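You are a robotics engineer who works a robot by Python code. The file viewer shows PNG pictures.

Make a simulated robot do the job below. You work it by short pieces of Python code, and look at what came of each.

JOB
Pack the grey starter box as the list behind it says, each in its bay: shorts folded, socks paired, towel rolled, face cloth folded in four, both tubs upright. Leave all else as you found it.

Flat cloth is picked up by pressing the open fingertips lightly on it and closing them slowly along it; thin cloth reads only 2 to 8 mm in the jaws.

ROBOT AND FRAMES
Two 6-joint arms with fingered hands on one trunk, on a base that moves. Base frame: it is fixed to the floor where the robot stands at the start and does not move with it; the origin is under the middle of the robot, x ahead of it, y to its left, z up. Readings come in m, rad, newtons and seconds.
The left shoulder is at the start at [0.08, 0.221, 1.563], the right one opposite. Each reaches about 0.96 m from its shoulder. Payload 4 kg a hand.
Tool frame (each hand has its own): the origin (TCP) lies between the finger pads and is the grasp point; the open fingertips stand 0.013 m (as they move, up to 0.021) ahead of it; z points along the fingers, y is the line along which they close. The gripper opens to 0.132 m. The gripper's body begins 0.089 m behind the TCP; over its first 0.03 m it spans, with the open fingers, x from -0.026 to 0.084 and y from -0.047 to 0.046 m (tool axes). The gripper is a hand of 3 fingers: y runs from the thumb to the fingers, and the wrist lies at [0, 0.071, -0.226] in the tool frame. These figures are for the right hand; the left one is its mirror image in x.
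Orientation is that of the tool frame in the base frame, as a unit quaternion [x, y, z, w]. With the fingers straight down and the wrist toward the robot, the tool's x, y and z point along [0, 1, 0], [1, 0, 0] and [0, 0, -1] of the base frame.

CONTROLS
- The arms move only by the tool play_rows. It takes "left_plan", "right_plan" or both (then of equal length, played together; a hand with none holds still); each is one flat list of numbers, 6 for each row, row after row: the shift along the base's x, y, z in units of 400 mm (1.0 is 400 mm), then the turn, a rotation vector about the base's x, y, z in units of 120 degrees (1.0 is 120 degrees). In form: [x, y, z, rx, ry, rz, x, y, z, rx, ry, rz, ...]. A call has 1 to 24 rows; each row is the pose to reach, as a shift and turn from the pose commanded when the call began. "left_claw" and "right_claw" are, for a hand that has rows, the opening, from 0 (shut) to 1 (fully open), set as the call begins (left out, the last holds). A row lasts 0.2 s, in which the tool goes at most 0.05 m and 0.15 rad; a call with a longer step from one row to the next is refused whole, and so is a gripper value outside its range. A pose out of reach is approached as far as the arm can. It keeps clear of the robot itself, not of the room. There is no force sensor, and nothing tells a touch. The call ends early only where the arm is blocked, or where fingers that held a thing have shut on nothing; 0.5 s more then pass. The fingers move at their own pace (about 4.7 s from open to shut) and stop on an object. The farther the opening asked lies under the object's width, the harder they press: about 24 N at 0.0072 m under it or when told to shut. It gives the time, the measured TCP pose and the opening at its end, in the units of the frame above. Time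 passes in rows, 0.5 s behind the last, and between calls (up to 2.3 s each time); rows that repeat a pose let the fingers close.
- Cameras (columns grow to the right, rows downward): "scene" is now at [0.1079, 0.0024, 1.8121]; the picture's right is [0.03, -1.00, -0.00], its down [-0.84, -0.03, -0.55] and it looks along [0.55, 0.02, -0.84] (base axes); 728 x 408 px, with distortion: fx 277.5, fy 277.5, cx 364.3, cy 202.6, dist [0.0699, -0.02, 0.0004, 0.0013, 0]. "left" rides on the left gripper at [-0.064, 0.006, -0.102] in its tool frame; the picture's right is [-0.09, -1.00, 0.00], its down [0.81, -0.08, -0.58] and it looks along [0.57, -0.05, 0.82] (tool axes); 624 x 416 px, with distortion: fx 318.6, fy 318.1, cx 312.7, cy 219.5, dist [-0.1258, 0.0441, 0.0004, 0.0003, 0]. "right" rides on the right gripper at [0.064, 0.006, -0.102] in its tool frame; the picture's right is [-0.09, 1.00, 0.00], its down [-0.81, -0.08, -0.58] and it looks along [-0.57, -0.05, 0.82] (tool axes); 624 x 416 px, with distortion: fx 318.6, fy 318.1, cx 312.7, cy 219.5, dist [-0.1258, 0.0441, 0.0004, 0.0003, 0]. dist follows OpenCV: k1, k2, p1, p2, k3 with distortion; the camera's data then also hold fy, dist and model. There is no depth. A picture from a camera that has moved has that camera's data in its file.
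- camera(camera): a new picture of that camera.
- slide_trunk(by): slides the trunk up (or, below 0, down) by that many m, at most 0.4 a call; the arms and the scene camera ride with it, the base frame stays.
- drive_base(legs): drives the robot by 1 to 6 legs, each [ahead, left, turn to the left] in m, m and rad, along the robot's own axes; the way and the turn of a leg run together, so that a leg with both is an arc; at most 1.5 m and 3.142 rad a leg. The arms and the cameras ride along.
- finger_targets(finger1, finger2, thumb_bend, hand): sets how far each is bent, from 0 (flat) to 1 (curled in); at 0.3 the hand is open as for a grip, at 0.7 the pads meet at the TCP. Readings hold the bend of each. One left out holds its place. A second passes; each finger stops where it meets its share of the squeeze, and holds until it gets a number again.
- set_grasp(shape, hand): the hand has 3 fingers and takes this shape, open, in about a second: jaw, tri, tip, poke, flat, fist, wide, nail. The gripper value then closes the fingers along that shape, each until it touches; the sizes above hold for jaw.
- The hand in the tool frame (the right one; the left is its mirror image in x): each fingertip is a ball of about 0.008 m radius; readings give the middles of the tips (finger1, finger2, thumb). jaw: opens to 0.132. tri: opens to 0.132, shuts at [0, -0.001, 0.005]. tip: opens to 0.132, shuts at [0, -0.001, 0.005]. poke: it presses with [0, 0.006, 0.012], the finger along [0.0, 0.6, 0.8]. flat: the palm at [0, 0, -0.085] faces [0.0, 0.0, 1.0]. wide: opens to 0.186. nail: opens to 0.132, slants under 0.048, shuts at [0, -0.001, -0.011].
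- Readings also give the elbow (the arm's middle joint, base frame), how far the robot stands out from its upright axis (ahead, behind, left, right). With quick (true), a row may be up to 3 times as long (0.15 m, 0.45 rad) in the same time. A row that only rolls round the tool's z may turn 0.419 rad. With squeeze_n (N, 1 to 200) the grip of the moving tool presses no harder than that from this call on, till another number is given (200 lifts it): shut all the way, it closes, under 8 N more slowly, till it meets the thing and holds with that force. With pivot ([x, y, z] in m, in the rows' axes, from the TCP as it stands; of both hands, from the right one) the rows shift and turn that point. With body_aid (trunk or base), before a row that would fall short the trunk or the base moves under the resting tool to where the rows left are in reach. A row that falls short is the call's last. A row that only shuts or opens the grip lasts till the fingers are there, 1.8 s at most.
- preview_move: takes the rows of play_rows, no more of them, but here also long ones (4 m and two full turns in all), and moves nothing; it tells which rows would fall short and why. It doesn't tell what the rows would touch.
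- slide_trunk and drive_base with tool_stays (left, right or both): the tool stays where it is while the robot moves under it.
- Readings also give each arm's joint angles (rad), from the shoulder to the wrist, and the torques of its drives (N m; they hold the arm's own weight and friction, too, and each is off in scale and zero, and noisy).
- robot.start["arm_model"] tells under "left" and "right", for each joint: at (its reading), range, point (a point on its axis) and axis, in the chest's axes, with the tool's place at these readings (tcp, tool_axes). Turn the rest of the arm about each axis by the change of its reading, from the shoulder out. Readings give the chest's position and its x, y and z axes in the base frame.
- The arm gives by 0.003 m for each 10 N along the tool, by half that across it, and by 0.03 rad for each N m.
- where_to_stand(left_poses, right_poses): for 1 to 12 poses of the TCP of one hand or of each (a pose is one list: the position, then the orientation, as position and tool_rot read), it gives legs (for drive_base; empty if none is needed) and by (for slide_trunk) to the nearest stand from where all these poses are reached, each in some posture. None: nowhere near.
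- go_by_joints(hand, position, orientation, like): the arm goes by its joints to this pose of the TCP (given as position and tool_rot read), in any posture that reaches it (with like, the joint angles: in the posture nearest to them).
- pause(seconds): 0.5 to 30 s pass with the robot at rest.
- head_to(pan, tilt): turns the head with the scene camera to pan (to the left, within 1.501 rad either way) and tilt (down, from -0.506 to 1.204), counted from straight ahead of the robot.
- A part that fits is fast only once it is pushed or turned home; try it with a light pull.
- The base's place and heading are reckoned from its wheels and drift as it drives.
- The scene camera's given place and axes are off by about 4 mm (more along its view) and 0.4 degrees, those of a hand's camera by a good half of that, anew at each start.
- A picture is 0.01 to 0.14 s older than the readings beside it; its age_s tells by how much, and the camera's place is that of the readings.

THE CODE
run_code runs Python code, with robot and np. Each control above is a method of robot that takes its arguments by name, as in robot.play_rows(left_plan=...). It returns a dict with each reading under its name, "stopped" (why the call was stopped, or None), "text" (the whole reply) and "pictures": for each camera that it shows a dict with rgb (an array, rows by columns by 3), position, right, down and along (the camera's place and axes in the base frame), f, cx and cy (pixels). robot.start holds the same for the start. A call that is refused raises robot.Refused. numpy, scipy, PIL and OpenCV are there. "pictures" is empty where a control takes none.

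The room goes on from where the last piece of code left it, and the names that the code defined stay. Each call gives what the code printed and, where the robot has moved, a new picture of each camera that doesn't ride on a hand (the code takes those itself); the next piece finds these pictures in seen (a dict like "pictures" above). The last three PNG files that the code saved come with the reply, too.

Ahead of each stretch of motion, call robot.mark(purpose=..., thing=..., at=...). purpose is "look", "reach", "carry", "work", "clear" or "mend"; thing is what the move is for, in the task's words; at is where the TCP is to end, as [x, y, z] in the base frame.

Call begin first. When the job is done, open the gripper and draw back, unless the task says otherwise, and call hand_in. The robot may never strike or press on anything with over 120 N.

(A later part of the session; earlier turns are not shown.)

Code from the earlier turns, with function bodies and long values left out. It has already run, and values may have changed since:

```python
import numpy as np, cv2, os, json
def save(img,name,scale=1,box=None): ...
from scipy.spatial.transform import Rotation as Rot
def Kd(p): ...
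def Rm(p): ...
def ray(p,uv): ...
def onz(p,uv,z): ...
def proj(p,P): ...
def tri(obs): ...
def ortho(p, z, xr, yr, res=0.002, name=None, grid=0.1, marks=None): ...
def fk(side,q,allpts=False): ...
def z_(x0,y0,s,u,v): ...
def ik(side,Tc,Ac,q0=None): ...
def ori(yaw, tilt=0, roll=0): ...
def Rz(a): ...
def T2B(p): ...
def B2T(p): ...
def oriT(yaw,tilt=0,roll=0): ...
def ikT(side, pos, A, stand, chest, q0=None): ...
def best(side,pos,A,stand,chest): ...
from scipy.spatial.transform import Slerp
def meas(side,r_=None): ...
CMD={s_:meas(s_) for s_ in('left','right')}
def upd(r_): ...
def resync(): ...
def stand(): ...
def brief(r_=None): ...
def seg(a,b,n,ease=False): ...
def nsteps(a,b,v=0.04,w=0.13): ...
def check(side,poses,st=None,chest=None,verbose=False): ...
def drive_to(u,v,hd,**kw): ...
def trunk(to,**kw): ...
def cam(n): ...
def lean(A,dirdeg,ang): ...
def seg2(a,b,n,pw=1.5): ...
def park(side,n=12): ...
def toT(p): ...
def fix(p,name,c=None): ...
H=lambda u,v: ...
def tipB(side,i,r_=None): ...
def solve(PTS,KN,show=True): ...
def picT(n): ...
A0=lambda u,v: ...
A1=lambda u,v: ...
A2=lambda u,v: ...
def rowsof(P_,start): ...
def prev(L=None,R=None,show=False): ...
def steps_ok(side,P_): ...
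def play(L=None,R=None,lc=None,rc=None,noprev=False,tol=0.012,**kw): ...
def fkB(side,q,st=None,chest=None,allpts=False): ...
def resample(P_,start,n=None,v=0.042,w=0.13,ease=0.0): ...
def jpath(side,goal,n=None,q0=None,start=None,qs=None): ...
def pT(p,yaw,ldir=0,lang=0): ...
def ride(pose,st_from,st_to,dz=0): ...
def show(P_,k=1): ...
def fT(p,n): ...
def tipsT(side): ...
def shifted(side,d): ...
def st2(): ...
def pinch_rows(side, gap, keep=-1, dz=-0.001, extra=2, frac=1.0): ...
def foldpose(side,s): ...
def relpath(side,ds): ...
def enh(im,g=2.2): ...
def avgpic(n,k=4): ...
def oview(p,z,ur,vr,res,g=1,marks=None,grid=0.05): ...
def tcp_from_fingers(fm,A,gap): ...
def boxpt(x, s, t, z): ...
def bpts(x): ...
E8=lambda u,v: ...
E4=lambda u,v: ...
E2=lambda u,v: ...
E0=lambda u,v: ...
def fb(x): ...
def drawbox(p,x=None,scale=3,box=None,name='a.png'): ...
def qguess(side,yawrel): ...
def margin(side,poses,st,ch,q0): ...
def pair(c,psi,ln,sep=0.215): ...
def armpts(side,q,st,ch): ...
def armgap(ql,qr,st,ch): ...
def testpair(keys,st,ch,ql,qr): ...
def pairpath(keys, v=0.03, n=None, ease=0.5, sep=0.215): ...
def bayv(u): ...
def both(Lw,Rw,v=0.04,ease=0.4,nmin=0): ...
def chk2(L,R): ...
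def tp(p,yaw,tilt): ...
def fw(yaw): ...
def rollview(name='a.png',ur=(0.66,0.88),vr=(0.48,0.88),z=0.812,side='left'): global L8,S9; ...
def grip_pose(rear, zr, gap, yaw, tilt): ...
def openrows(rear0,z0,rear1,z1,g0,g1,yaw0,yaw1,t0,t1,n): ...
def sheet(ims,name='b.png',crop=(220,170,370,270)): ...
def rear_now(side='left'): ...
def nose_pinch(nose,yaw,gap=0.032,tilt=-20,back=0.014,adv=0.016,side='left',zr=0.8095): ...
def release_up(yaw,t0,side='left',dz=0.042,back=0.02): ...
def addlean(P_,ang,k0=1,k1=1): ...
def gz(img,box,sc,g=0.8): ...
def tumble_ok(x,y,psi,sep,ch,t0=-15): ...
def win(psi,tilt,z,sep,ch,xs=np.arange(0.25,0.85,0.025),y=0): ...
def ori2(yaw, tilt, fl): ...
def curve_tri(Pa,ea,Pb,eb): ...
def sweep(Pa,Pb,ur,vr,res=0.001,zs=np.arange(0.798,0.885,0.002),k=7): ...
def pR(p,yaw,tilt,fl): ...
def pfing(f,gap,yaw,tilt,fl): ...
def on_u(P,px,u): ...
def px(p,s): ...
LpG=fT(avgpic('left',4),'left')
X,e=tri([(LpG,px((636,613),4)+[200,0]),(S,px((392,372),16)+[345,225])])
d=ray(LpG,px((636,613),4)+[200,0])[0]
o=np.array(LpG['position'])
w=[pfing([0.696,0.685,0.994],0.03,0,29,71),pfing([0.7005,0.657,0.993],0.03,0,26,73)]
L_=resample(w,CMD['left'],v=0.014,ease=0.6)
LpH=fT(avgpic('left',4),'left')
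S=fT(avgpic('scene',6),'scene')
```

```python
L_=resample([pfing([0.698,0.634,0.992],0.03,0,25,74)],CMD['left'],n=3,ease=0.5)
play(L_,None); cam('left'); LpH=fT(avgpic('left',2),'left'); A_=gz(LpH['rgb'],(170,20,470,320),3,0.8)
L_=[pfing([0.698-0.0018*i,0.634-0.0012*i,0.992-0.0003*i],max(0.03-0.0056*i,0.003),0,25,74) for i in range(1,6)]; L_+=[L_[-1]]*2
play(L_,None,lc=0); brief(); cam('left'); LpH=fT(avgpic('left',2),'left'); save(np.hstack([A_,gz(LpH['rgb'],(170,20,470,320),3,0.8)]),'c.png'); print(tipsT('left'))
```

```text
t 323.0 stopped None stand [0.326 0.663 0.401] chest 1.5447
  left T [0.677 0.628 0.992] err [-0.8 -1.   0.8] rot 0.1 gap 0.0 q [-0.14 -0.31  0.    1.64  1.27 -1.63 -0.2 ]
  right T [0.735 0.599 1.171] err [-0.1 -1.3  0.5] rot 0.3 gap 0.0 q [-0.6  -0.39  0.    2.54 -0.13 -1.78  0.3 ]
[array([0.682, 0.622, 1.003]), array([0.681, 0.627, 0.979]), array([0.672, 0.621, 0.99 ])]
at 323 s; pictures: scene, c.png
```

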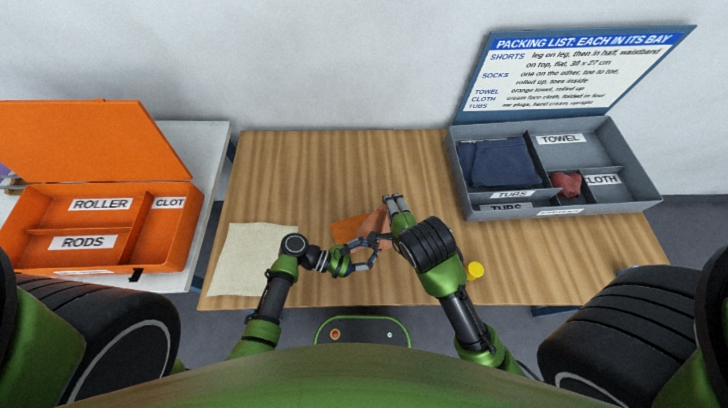

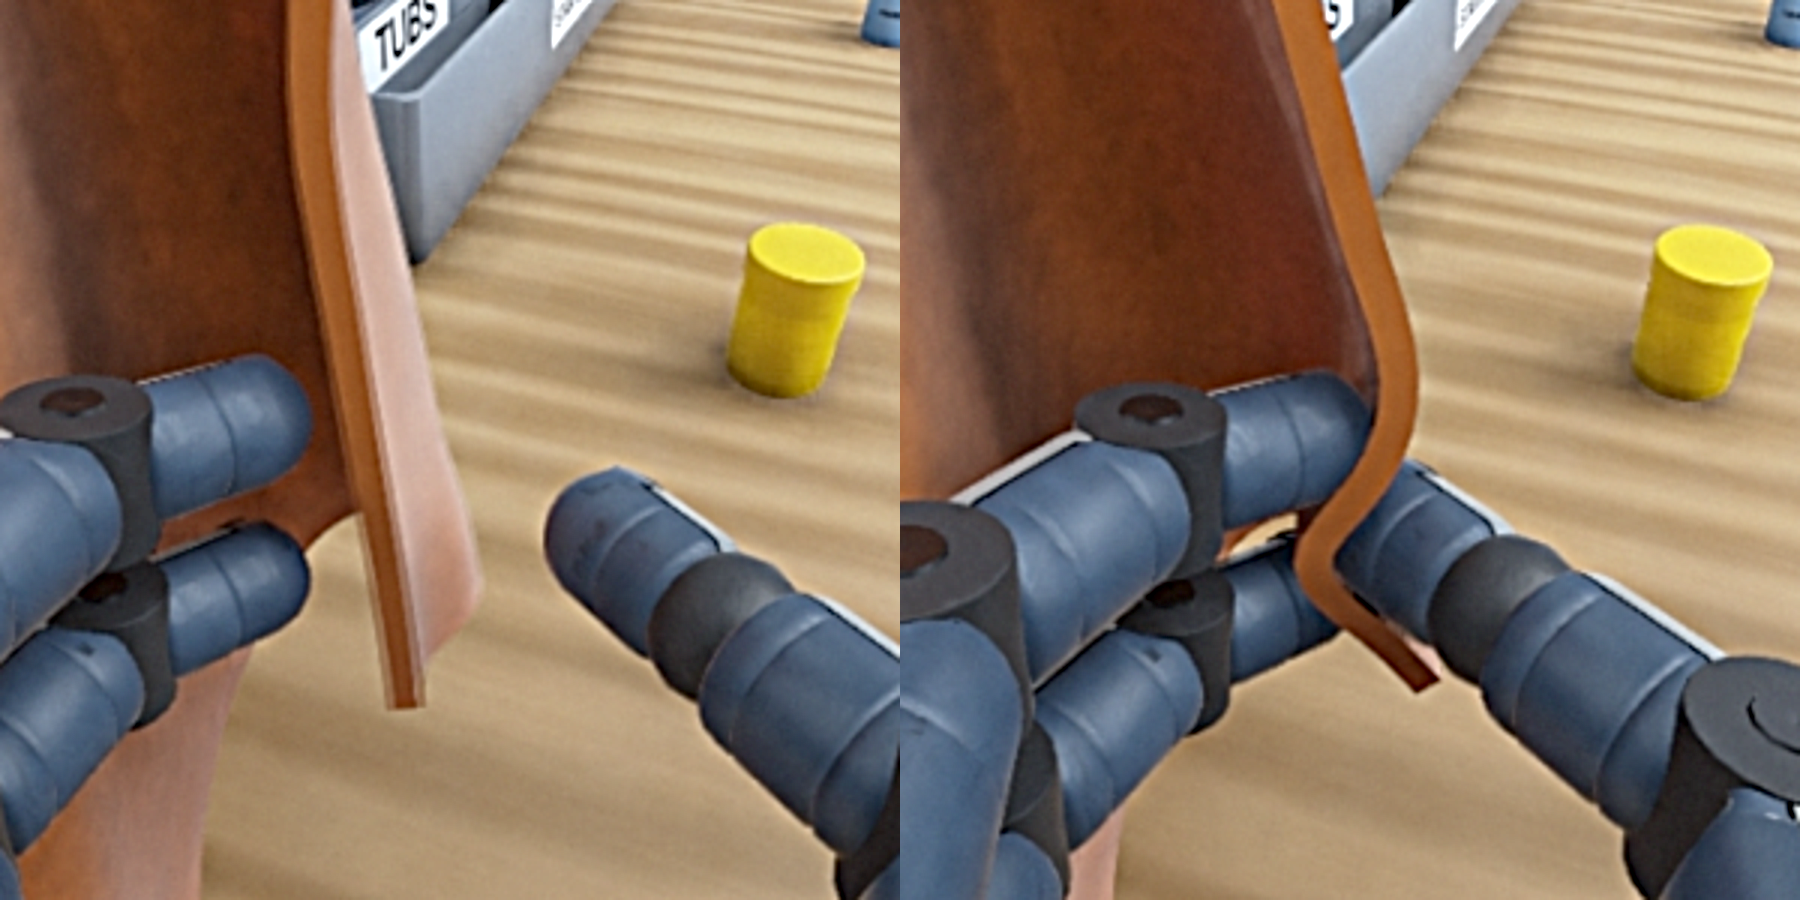

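```python
def Ry_(a): return Rot.from_rotvec([0,np.radians(a),0]).as_matrix()
def pair2(c,tilt,sep=0.195,toe=4,psi=0):
    l_,r_=pair(c,psi,tilt,sep); return (l_[0],l_[1]@Ry_(-toe)),(r_[0],r_[1]@Ry_(toe))
def pairpath2(keys,v=0.03,n=None,ease=0.5,w=0.11):
    # keys: (u,v,z,tilt,sep,toe,psi)
    K=np.array(keys,float); d=[0]
    for a,b in zip(K[:-1],K[1:]): d.append(d[-1]+max(np.linalg.norm(b[:3]-a[:3])/v,np.radians(np.hypot(b[3]-a[3],b[6]-a[6]))/w,1e-6))
    d=np.array(d); n=max(n or 0,int(np.ceil(d[-1]*(1+0.57*ease))))
    s_=np.arange(1,n+1)/n; s_=((1-ease)*s_+ease*(0.5-0.5*np.cos(np.pi*s_)))*d[-1]
    from scipy.interpolate import PchipInterpolator
    out=[pair2(k[:3],k[3],k[4],k[5],k[6]) for k in PchipInterpolator(d,K)(np.clip(s_,0,d[-1]))]
    return [o[0] for o in out],[o[1] for o in out]
VC=0.66
Lg,Rg=pair2([0.90,VC,1.245],75)
n=18; s_=np.arange(1,n+1)/n; s_=0.4*s_+0.6*(0.5-0.5*np.cos(np.pi*s_))
d0=CMD['left'][0]-CMD['right'][0]; d1=Lg[0]-Rg[0]; l0=np.linalg.norm(d0); print(l0)
rv=np.cross(d0,d1); rv=rv/np.linalg.norm(rv)*np.arccos(d0@d1/l0/np.linalg.norm(d1))
slL=Slerp([0,1],Rot.from_matrix([CMD['left'][1],Lg[1]])); slR=Slerp([0,1],Rot.from_matrix([CMD['right'][1],Rg[1]]))
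R_=[(CMD['right'][0]+(Rg[0]-CMD['right'][0])*k,slR(k).as_matrix()) for k in s_]
L_=[(r_[0]+Rot.from_rotvec(rv*k).apply(d0/l0)*(l0+(0.195-l0)*k),slL(k).as_matrix()) for k,r_ in zip(s_,R_)]
chk2(L_,R_); print(steps_ok('left',L_),steps_ok('right',R_)); print(prev(L_,R_))
```

```text
0.19027803909242874
left worst 0.0 jump 0.11 min [-0.37 -0.38  0.    1.68 -0.15 -1.72 -0.19] max [-0.04 -0.01  0.    2.34  1.24 -1.58  0.23]
right worst 0.0 jump 0.03 min [-0.61 -0.38  0.    2.33 -0.14 -1.79  0.22] max [-0.34 -0.02  0.    2.54 -0.14 -1.72  0.32]
arm gap 0.038 rows 18
(np.float64(0.028587464336202396), 0.11034078089236612) (np.float64(0.013754860285737575), 0.021534853872479456)
True
at 323 s; pictures: scene
```

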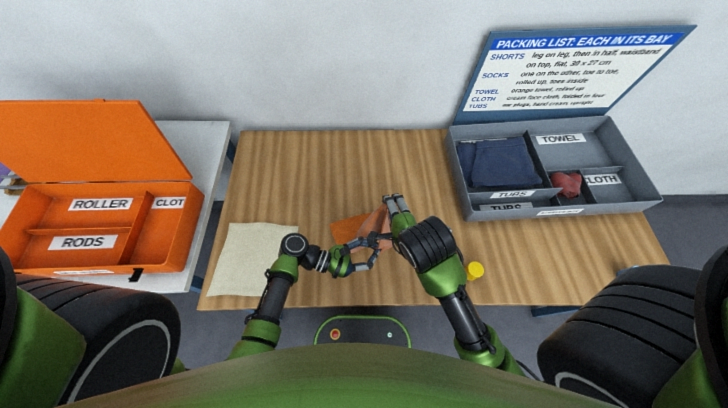

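```python
robot.mark(purpose="work",thing="orange towel: spread it out",at=[float(x) for x in T2B([0.83,VC+0.0975,1.25])])
Lg,Rg=pair2([0.83,VC,1.25],80)
d1=Lg[0]-Rg[0]; rv=np.cross(d0,d1); rv=rv/np.linalg.norm(rv)*np.arccos(d0@d1/l0/np.linalg.norm(d1))
slL=Slerp([0,1],Rot.from_matrix([CMD['left'][1],Lg[1]])); slR=Slerp([0,1],Rot.from_matrix([CMD['right'][1],Rg[1]]))
R_=[(CMD['right'][0]+(Rg[0]-CMD['right'][0])*k,slR(k).as_matrix()) for k in s_]
L_=[(r_[0]+Rot.from_rotvec(rv*k).apply(d0/l0)*(l0+(0.195-l0)*k),slL(k).as_matrix()) for k,r_ in zip(s_,R_)]
chk2(L_,R_); play(L_,R_); brief()
cam('left'); Lp=fT(avgpic('left',2),'left'); Rp=fT(avgpic('right',2),'right'); S=fT(avgpic('scene',4),'scene')
save(np.hstack([Lp['rgb'],Rp['rgb']]),'a.png',1.2); save(gz(S['rgb'],(270,110,460,290),5),'b.png')
```

```text
left worst 0.0 jump 0.13 min [-0.49 -0.47  0.    1.68 -0.25 -1.64 -0.19] max [-0.05 -0.23  0.    2.49  1.24 -1.46  0.32]
right worst 0.0 jump 0.01 min [-0.61 -0.38  0.    2.51 -0.24 -1.79  0.3 ] max [-0.45 -0.25  0.    2.54 -0.14 -1.6   0.32]
arm gap 0.038 rows 18
t 327.3 stopped None stand [0.326 0.663 0.401] chest 1.5447
  left T [0.83  0.756 1.251] err [-0.2 -1.5  1. ] rot 0.1 gap 0.0 q [-0.49 -0.22  0.    2.48 -0.26 -1.61  0.33]
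  right T [0.83  0.561 1.25 ] err [ 0.2 -1.2  0.4] rot 0.2 gap 0.0 q [-0.44 -0.24  0.    2.5  -0.23 -1.59  0.3 ]
at 329 s; pictures: scene, a.png, b.png
```

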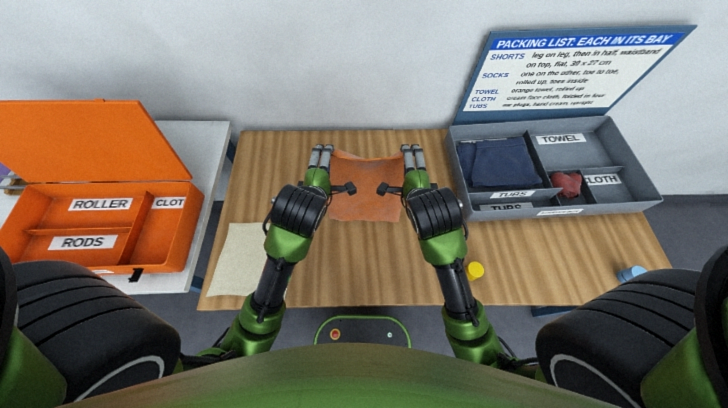

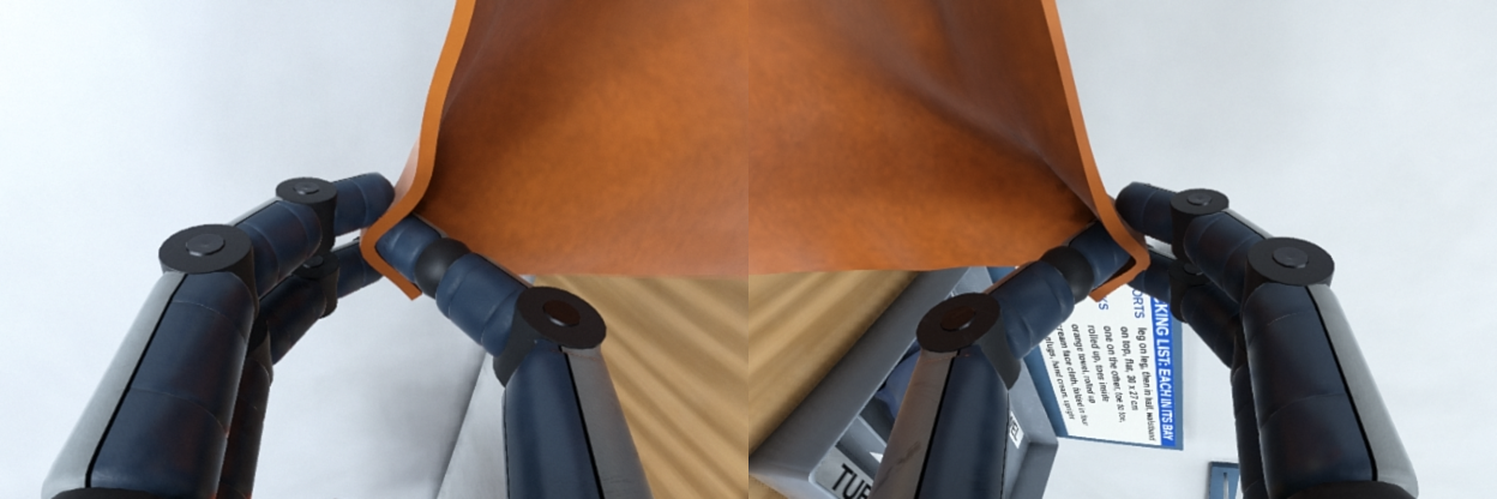

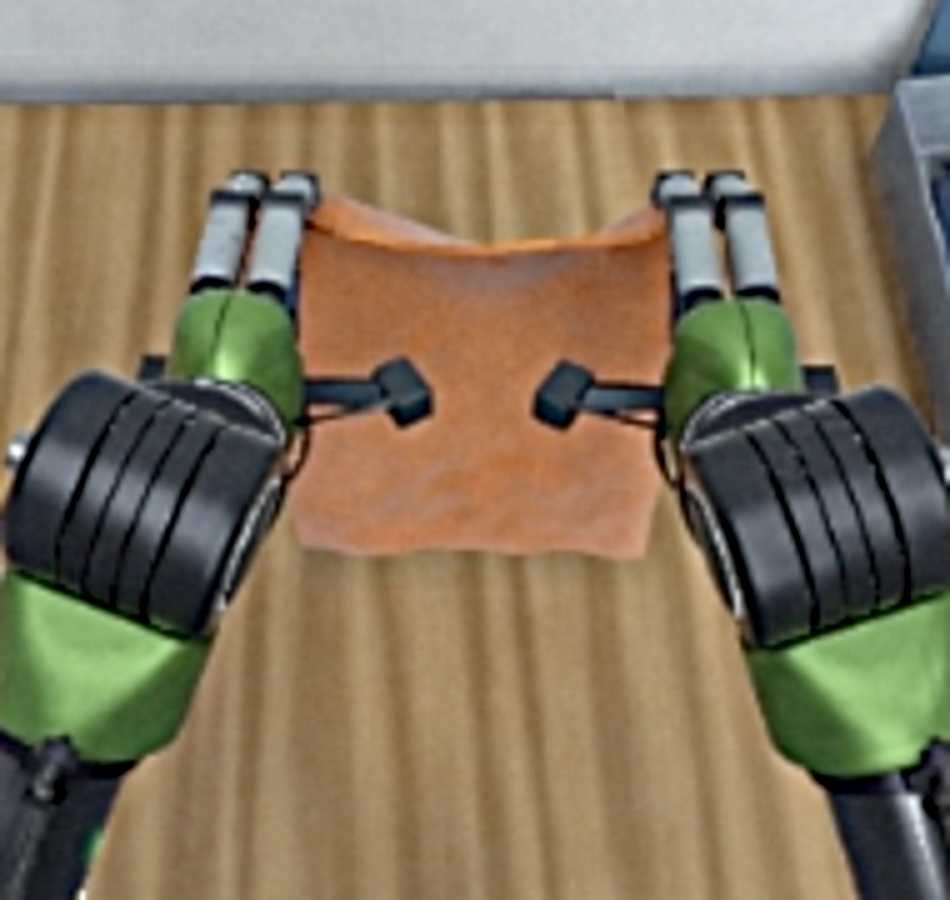

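```python
for u in (0.83,0.845,0.86): print(u,np.round(on_u(S,px((298,545),5)+[270,110],u),3),np.round(on_u(S,px((643,557),5)+[270,110],u),3))
print(np.round(on_u(S,px((490,252),5)+[270,110],0.82),3))
```

```text
0.83 [0.83  0.79  0.854] [0.83  0.537 0.842]
0.845 [0.845 0.795 0.82 ] [0.845 0.532 0.807]
0.86 [0.86  0.8   0.786] [0.86  0.528 0.773]
[0.82  0.657 1.232]
at 329 s; pictures: none, as the robot has not moved
```

```python
robot.mark(purpose="work",thing="orange towel: lay it flat",at=[float(x) for x in T2B([0.69,VC+0.0975,0.885])])
r=trunk(1.58); print(r['stopped']); cam('left'); resync(); brief()
c0=(B2T(CMD['left'][0])+B2T(CMD['right'][0]))/2; print(c0)
L1,R1=pairpath2([(*c0,80,0.195,4,0),(0.96,VC,1.265,77,0.197,4,0),(1.035,VC,1.225,72,0.198,4,0)],v=0.028,ease=0.8)
L2,R2=pairpath2([(1.035,VC,1.225,72,0.198,4,0),(1.005,VC,1.185,70,0.198,4,0),(0.85,VC,1.04,55,0.198,4,0),(0.685,VC,0.89,30,0.198,4,0)],v=0.03,ease=0.6)
chk2(L1+L2,R1+R2)
play(L1,R1); cam('left'); S=fT(avgpic('scene',3),'scene'); save(gz(S['rgb'],(270,70,460,250),5),'b.png')
```

```text
None
t 329.6 stopped None stand [0.326 0.663 0.401] chest 1.5805
  left T [0.829 0.756 1.286] err [0. 0. 0.] rot 0.0 gap 0.0 q [-0.49 -0.22  0.    2.48 -0.25 -1.6   0.33]
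  right T [0.829 0.561 1.285] err [0. 0. 0.] rot 0.0 gap 0.0 q [-0.44 -0.25  0.    2.5  -0.23 -1.59  0.3 ]
[0.829 0.658 1.285]
left worst 0.0 jump 0.08 min [-0.48 -0.32  0.    1.73 -0.25 -1.61  0.17] max [-0.25  0.25  0.    2.47  0.13 -1.48  0.4 ]
right worst 0.0 jump 0.08 min [-0.44 -0.34  0.    1.74 -0.23 -1.6   0.16] max [-0.23  0.24  0.    2.49  0.12 -1.48  0.38]
arm gap 0.038 rows 34
at 335 s; pictures: scene, b.png
```

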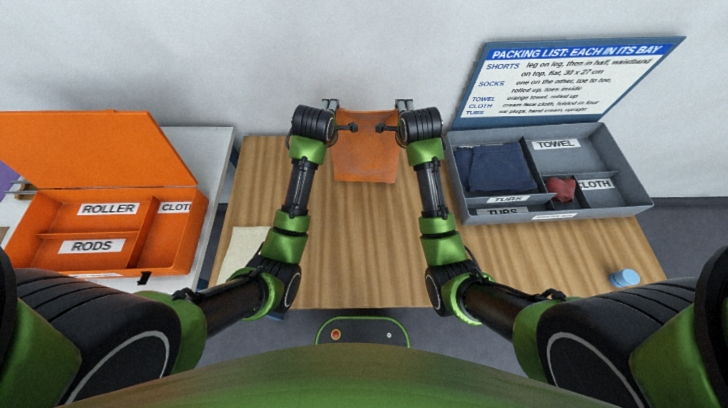

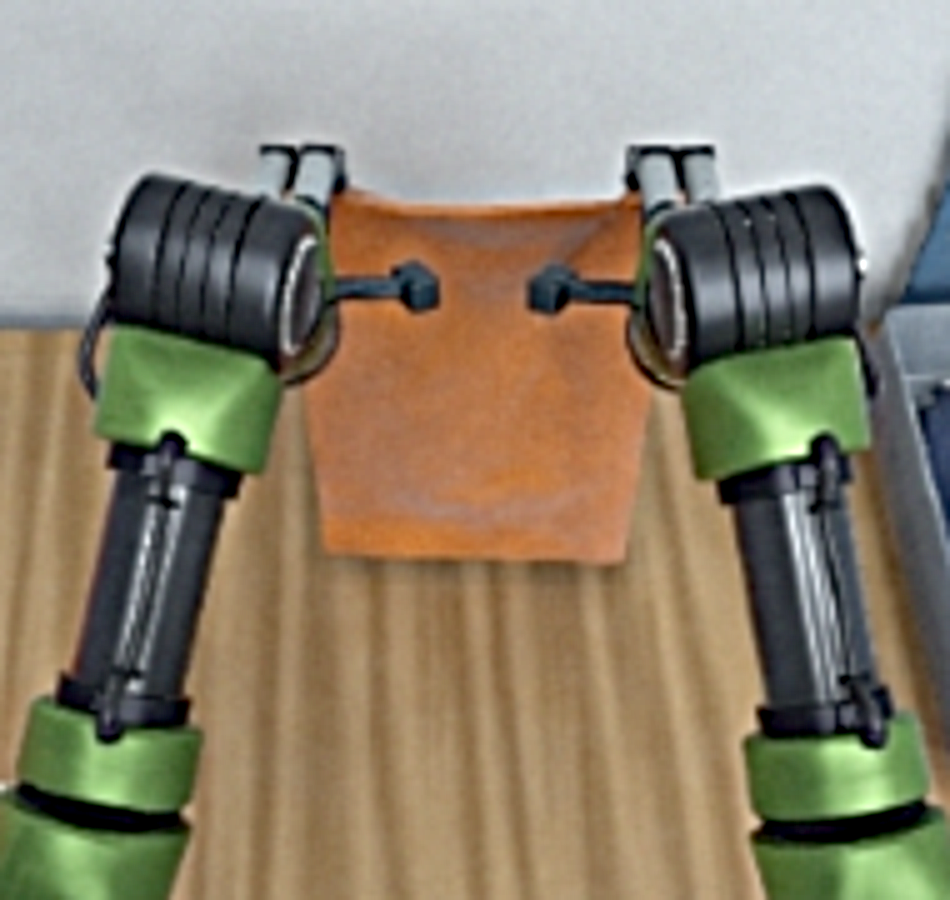

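```python
S=fT(avgpic('scene',8),'scene'); save(gz(S['rgb'],(320,150,410,200),11),'b.png')
for z in (0.803,0.82,0.84): 
    a,b=onz(S,px((325,553),5)+[270,70],z),onz(S,px((624,564),5)+[270,70],z); print(z,np.round(a,3),np.round(b,3),round(np.linalg.norm(a-b),3))
Lp=fT(avgpic('left',2),'left'); Rp=fT(avgpic('right',2),'right'); save(np.hstack([Lp['rgb'],Rp['rgb']]),'a.png',1.2)
```

```text
0.803 [1.049 0.792 0.803] [1.042 0.536 0.803] 0.256
0.82 [1.038 0.79  0.82 ] [1.032 0.538 0.82 ] 0.252
0.84 [1.026 0.787 0.84 ] [1.02 0.54 0.84] 0.247
at 336 s; pictures: b.png, a.png
```

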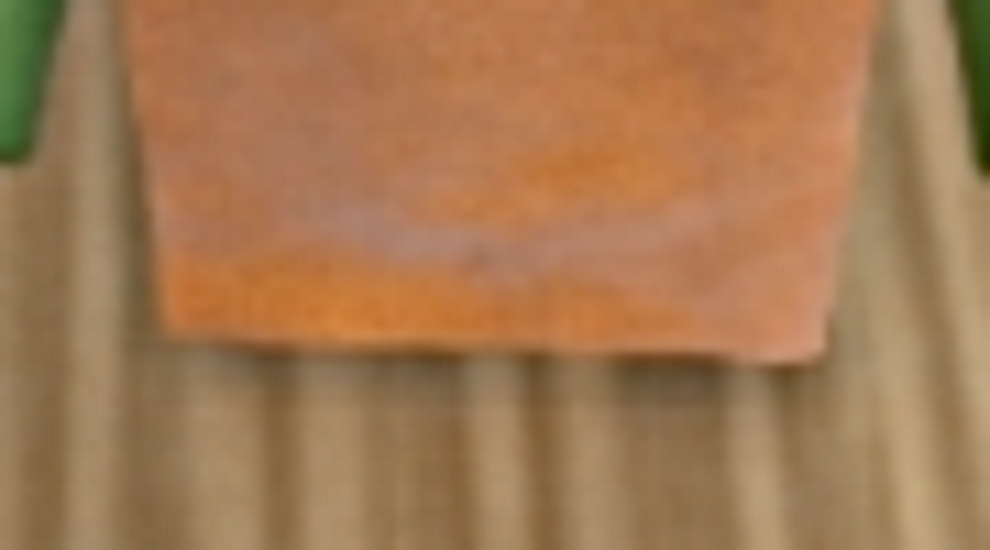

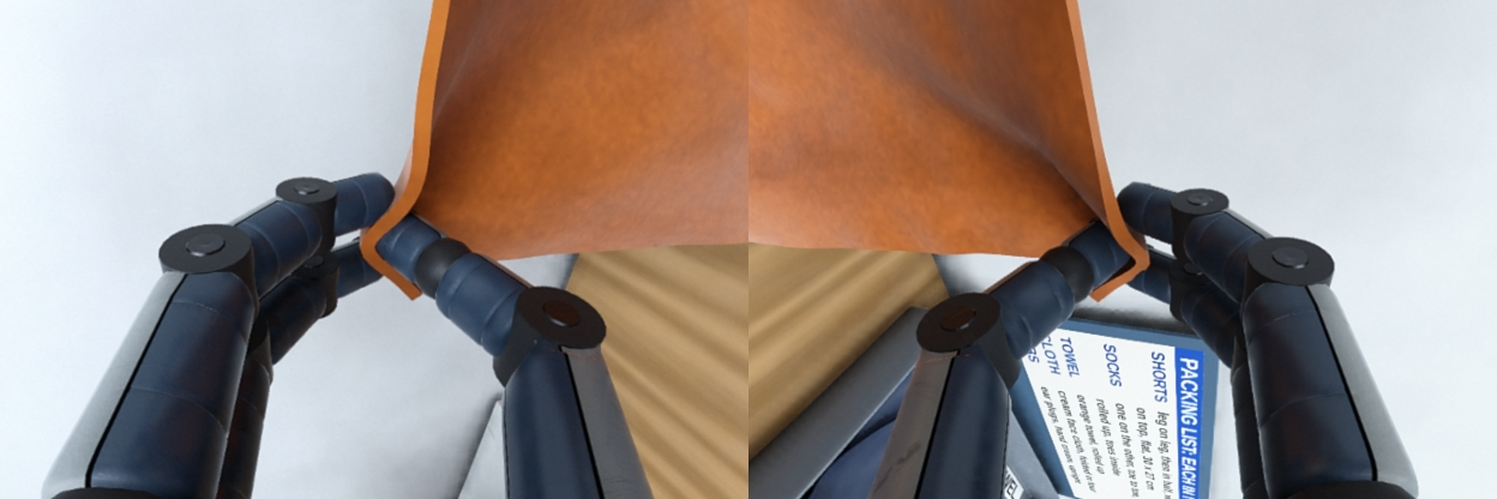

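```python
K=[(1.035,VC,1.225,72,0.198,4,0),(0.995,VC,1.207,70,0.198,4,0),(0.945,VC,1.168,66,0.198,4,0),(0.83,VC,1.05,55,0.198,4,0),(0.675,VC,0.895,30,0.198,4,0)]
L2,R2=pairpath2(K,v=0.028,ease=0.6); chk2(L2,R2)
play(L2[:9],R2[:9]); S=fT(avgpic('scene',3),'scene'); save(gz(S['rgb'],(290,110,440,230),7),'b.png'); print(B2T(CMD['left'][0]))
```

```text
left worst 0.0 jump 0.04 min [-0.48 -0.35  0.    1.77 -0.08 -1.58  0.17] max [-0.26  0.23  0.    2.01  0.13 -1.51  0.42]
right worst 0.0 jump 0.04 min [-0.44 -0.36  0.    1.78 -0.07 -1.58  0.16] max [-0.23  0.22  0.    2.03  0.13 -1.51  0.4 ]
arm gap 0.041 rows 24
[0.904 0.759 1.128]
at 339 s; pictures: scene, b.png
```

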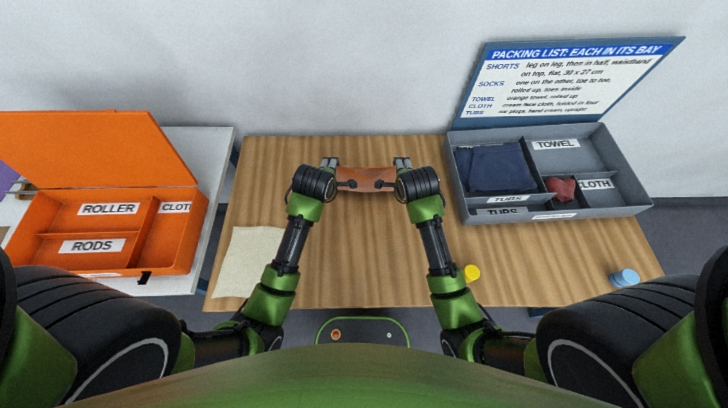

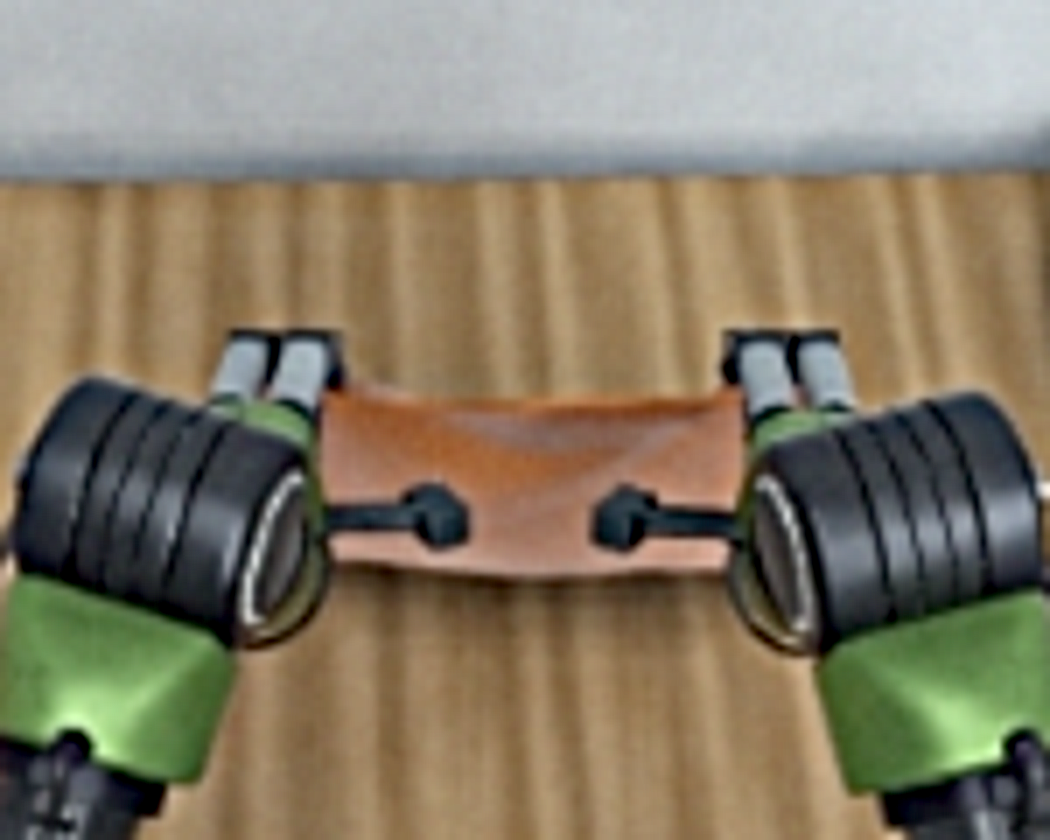

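```python
play(L2[9:],R2[9:]); brief(); S=fT(avgpic('scene',6),'scene'); save(oview(S,0.804,(0.58,1.15),(0.42,0.9),0.0007,1.1),'b.png')
Lp=fT(avgpic('left',2),'left'); Rp=fT(avgpic('right',2),'right'); save(np.hstack([Lp['rgb'],Rp['rgb']]),'a.png',1.2)
```

```text
t 343.5 stopped None stand [0.326 0.663 0.401] chest 1.5803
  left T [0.674 0.759 0.896] err [-1.3  0.2  1.3] rot 0.6 gap 0.0 q [-0.48 -0.34  0.    1.77  0.12 -1.55  0.43]
  right T [0.675 0.561 0.896] err [-0.1 -0.1  0.7] rot 0.4 gap 0.0 q [-0.44 -0.36  0.    1.77  0.12 -1.55  0.39]
at 344 s; pictures: scene, b.png, a.png
```

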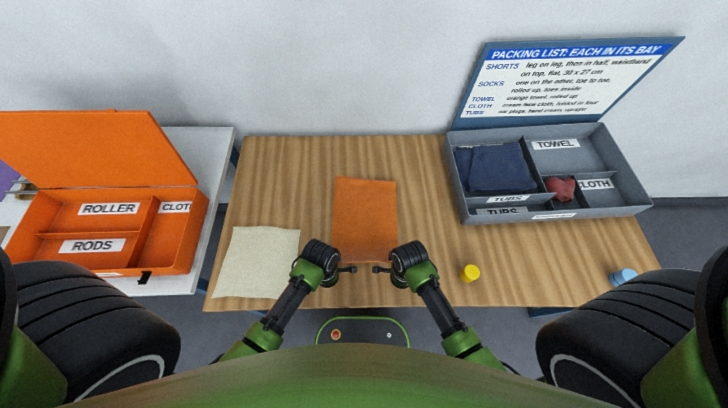

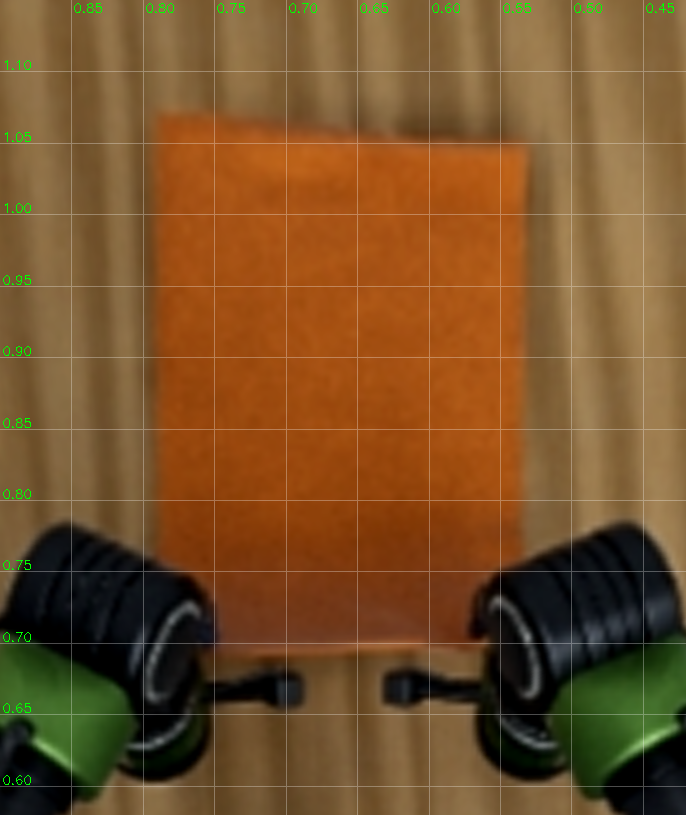

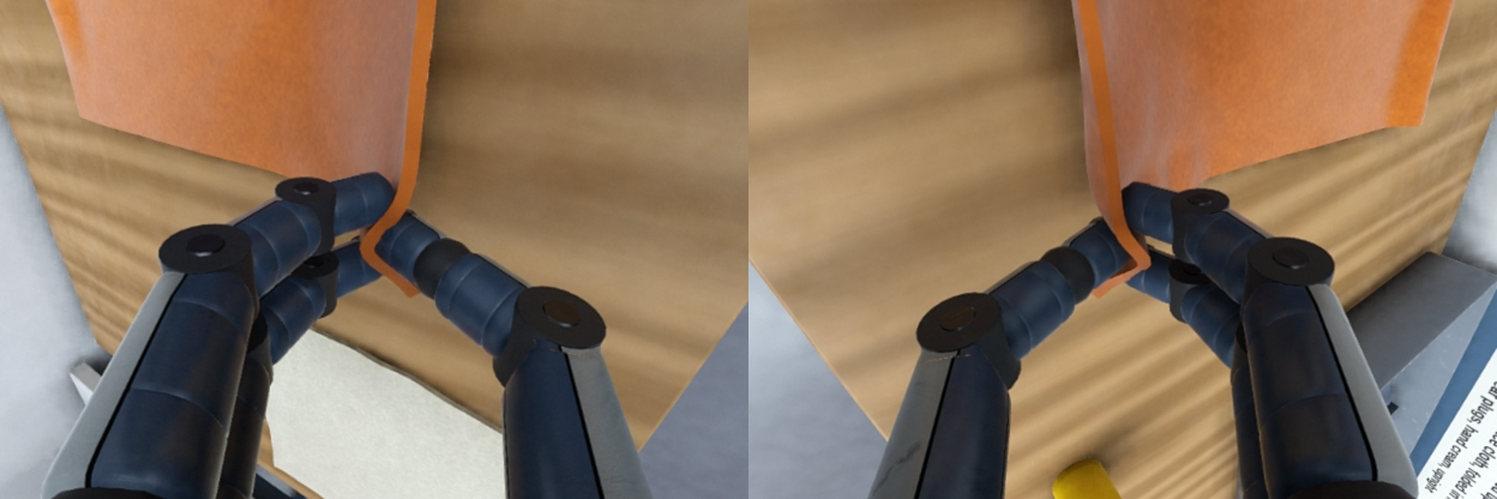

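```python
Rp=fT(avgpic('right',10),'right'); Lp=fT(avgpic('left',10),'left'); S=fT(avgpic('scene',16),'scene')
save(np.hstack([gz(Lp['rgb'],(20,0,160,130),5),gz(Rp['rgb'],(470,0,610,130),5)]),'a.png'); save(gz(S['rgb'],(325,165,410,205),12),'b.png')
X,e=tri([(Lp,px((82,117),1.2)),(S,(335,176.5))]); print(np.round(X,3),e)
X,e=tri([(Rp,px((1421,125),1.2)-[624,0]),(S,(396,181))]); print(np.round(X,3),e)
```

```text
[1.066 0.79  0.804] [array([0.2, 0.6]), array([ 0.1, -0. ])]
[1.036 0.532 0.822] [array([-0.4,  1. ]), array([-0.3, -0. ])]
at 344 s; pictures: a.png, b.png
```

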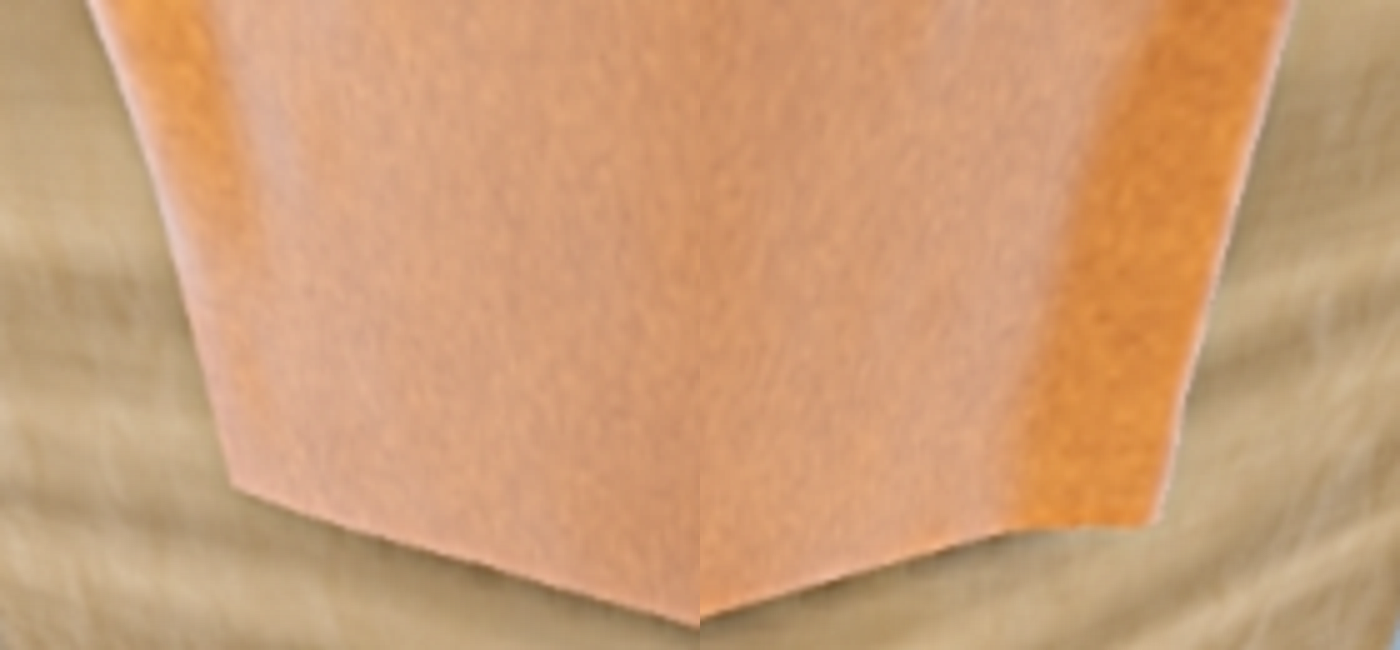

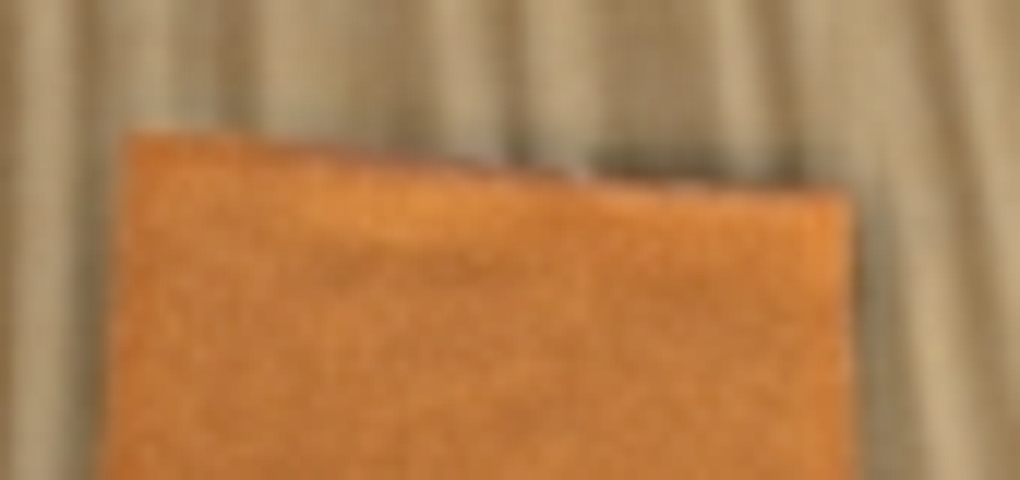

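```python
robot.mark(purpose="work",thing="orange towel: roll it up",at=[float(x) for x in T2B([0.725,VC+0.099,0.845])])
K=[(0.675,VC,0.895,30,0.198,4,0),(0.664,VC,0.868,20,0.198,4,0),(0.678,VC,0.862,6,0.198,4,0),(0.703,VC,0.859,-5,0.198,4,0),(0.724,VC,0.846,-11,0.198,4,0)]
L2,R2=pairpath2(K,v=0.014,ease=0.5,w=0.08); chk2(L2,R2); print(prev(L2,R2))
def look2(name='a.png',ur=(0.6,1.1),vr=(0.46,0.86)):
    global Lp,Rp,S
    cam('left'); Lp=fT(avgpic('left',3),'left'); Rp=fT(avgpic('right',3),'right'); S=fT(avgpic('scene',6),'scene')
    save(np.hstack([gz(Lp['rgb'],(100,0,520,320),2),gz(Rp['rgb'],(104,0,524,320),2)]),name); save(oview(S,0.812,ur,vr,0.0006,1.15),'b.png')
```

```text
left 9 [0.704 0.759 0.859] [-0.29  0.12  0.    1.14  0.28 -2.    0.28] 0.0058
   left 10 [0.712 0.759 0.855] [-0.28  0.19  0.    1.02  0.28 -2.    0.26] 0.006
   left 11 [0.719 0.759 0.85 ] [-0.27  0.25  0.    0.92  0.28 -2.    0.24] 0.0026
left worst 0.006 jump 0.12 min [-0.47 -0.33  0.    0.83  0.14 -2.    0.23] max [-0.26  0.3   0.    1.74  0.28 -1.58  0.42]
   right 9 [0.704 0.561 0.859] [-0.26  0.1   0.    1.16  0.27 -2.    0.27] 0.0076
   right 10 [0.712 0.561 0.855] [-0.25  0.17  0.    1.04  0.27 -2.    0.25] 0.0082
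   right 11 [0.719 0.561 0.85 ] [-0.24  0.24  0.    0.93  0.26 -2.    0.23] 0.005
right worst 0.0082 jump 0.12 min [-0.44 -0.35  0.    0.85  0.14 -2.    0.22] max [-0.23  0.28  0.    1.75  0.27 -1.57  0.39]
arm gap 0.039 rows 13
right hand would fall short: row 10, 11 (row 10: joint 5 at its end (1 is at the shoulder); short by 0.004 m and 0.035 rad; another posture of the arm reaches the last pose; with body_aid the robot looks for a place from which the rows are in reach)
left fingertips at the last pose, as now bent (base frame): [[0.461, 0.934, 0.842], [0.453, 0.956, 0.84], [0.448, 0.942, 0.844]]
right fingertips at the last pose, as now bent (base frame): [[0.519, 0.77, 0.84], [0.525, 0.746, 0.839], [0.512, 0.755, 0.843]]
False
at 344 s; pictures: scene
```

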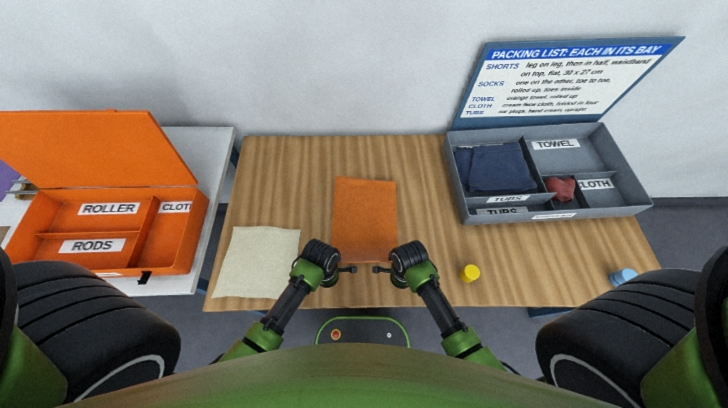

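```python
def mintilt(u,z,st=None,ch=1.58,sep=0.198,m0=0.03):
    st=st or stand(); ql=np.array([-0.3,0,0,1.4,0.2,-1.8,0.3]); qr=ql.copy(); res=None
    for t in range(40,-25,-1):
        l_,r_=pair2([u,st[1],z],t,sep); ml,a=margin('left',[l_],st,ch,ql); mr,b=margin('right',[r_],st,ch,qr); ql,qr=a[0],b[0]
        if min(ml,mr)>m0: res=t
        elif res is not None: break
    return res
st=(0.326,0.66,0)
for z in (0.83,0.845,0.86,0.88): print(z,[(round(u-0.326,2),mintilt(u,z,st)) for u in np.arange(0.646,0.95,0.04)])
```

```text
0.83 [(np.float64(0.32), -7), (np.float64(0.36), -9), (np.float64(0.4), -16), (np.float64(0.44), -9), (np.float64(0.48), -2), (np.float64(0.52), 6), (np.float64(0.56), 14), (np.float64(0.6), 24)]
0.845 [(np.float64(0.32), -2), (np.float64(0.36), -3), (np.float64(0.4), -6), (np.float64(0.44), -12), (np.float64(0.48), -5), (np.float64(0.52), 3), (np.float64(0.56), 11), (np.float64(0.6), 20)]
0.86 [(np.float64(0.32), 1), (np.float64(0.36), 1), (np.float64(0.4), 0), (np.float64(0.44), -5), (np.float64(0.48), -8), (np.float64(0.52), 0), (np.float64(0.56), 8), (np.float64(0.6), 17)]
0.88 [(np.float64(0.32), 5), (np.float64(0.36), 6), (np.float64(0.4), 6), (np.float64(0.44), 4), (np.float64(0.48), -4), (np.float64(0.52), -4), (np.float64(0.56), 4), (np.float64(0.6), 12)]
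at 344 s; pictures: none, as the robot has not moved
```

```python
K=[(0.675,VC,0.895,30,0.198,4,0),(0.664,VC,0.868,20,0.198,4,0),(0.678,VC,0.861,8,0.198,4,0),(0.703,VC,0.857,2,0.198,4,0),(0.726,VC,0.844,-5,0.198,4,0)]
L2,R2=pairpath2(K,v=0.014,ease=0.5,w=0.08); chk2(L2,R2)
play(L2,R2); brief(); look2()
```

```text
left worst 0.0 jump 0.1 min [-0.47 -0.33  0.    0.99  0.14 -1.96  0.24] max [-0.27  0.21  0.    1.74  0.26 -1.58  0.41]
right worst 0.0 jump 0.1 min [-0.44 -0.35  0.    1.01  0.14 -1.96  0.23] max [-0.24  0.2   0.    1.75  0.25 -1.58  0.39]
arm gap 0.041 rows 11
t 346.3 stopped None stand [0.326 0.663 0.401] chest 1.5803
  left T [0.726 0.76  0.845] err [-0.4  0.6  1.2] rot 0.4 gap 0.0 q [-0.27  0.21  0.    1.    0.25 -1.95  0.24]
  right T [0.726 0.561 0.845] err [-0.2  0.4  0.6] rot 0.3 gap 0.0 q [-0.24  0.2   0.    1.01  0.24 -1.96  0.22]
at 346 s; pictures: scene, a.png, b.png
```

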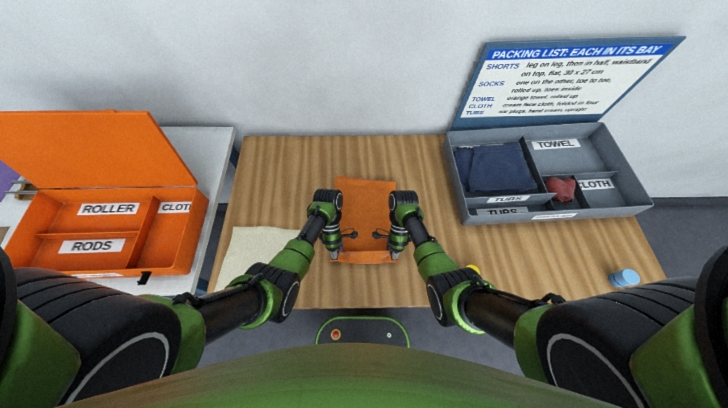

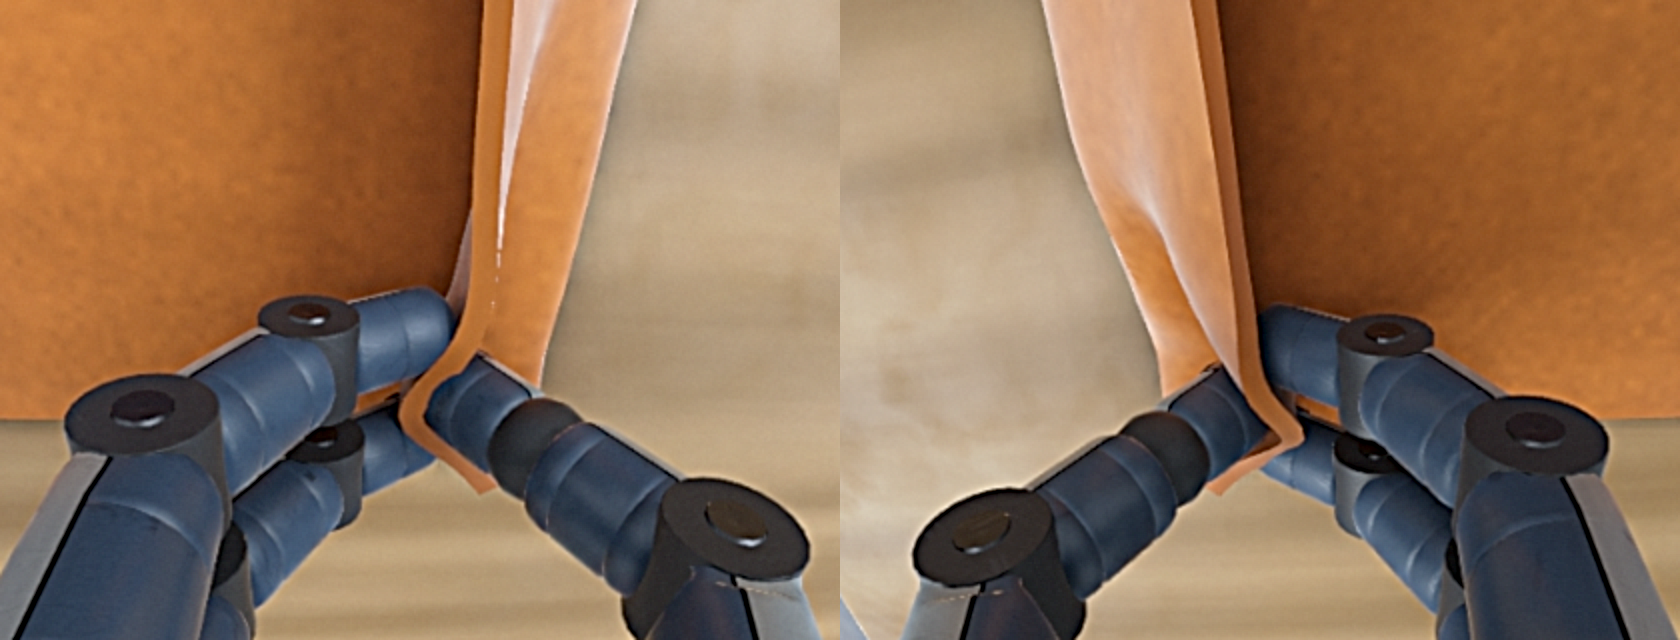

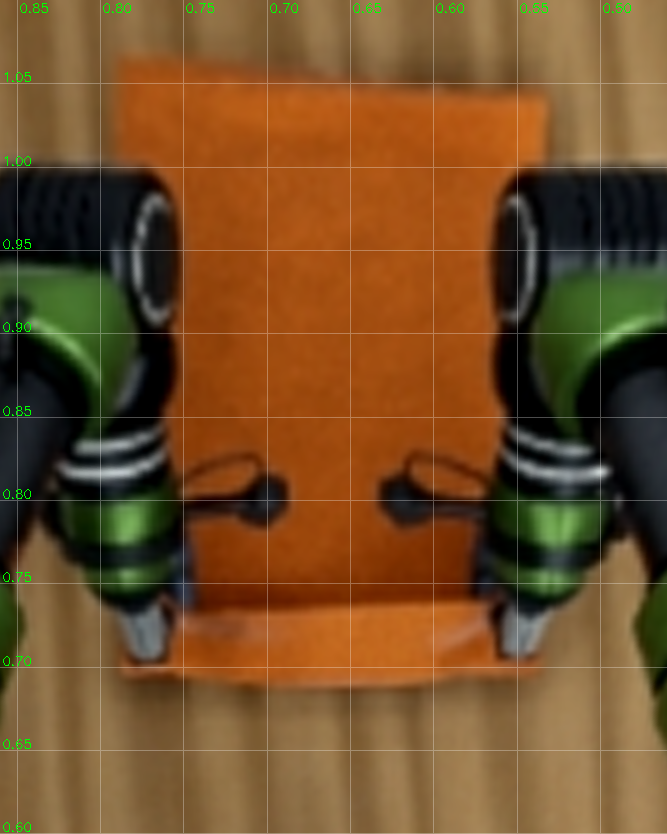

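```python
K=[(0.726,VC,0.844,-5,0.198,4,0),(0.708,VC,0.839,-3,0.198,4,0),(0.695,VC,0.829,-4,0.198,4,0)]
L2,R2=pairpath2(K,v=0.012,ease=0.5,w=0.08); chk2(L2,R2)
play(L2,R2); brief(); look2()
```

```text
left worst 0.0 jump 0.04 min [-0.29  0.12  0.    1.04  0.26 -1.94  0.25] max [-0.28  0.17  0.    1.08  0.27 -1.91  0.26]
right worst 0.0 jump 0.04 min [-0.26  0.11  0.    1.06  0.25 -1.95  0.24] max [-0.25  0.16  0.    1.1   0.26 -1.92  0.25]
arm gap 0.041 rows 4
t 347.9 stopped None stand [0.326 0.663 0.401] chest 1.5803
  left T [0.695 0.759 0.83 ] err [-0.1 -0.1  1. ] rot 0.6 gap 0.0 q [-0.3   0.13  0.    1.06  0.26 -1.91  0.26]
  right T [0.695 0.561 0.83 ] err [-0.5  0.2  0.6] rot 0.2 gap 0.0 q [-0.26  0.12  0.    1.08  0.25 -1.92  0.24]
at 348 s; pictures: scene, a.png, b.png
```

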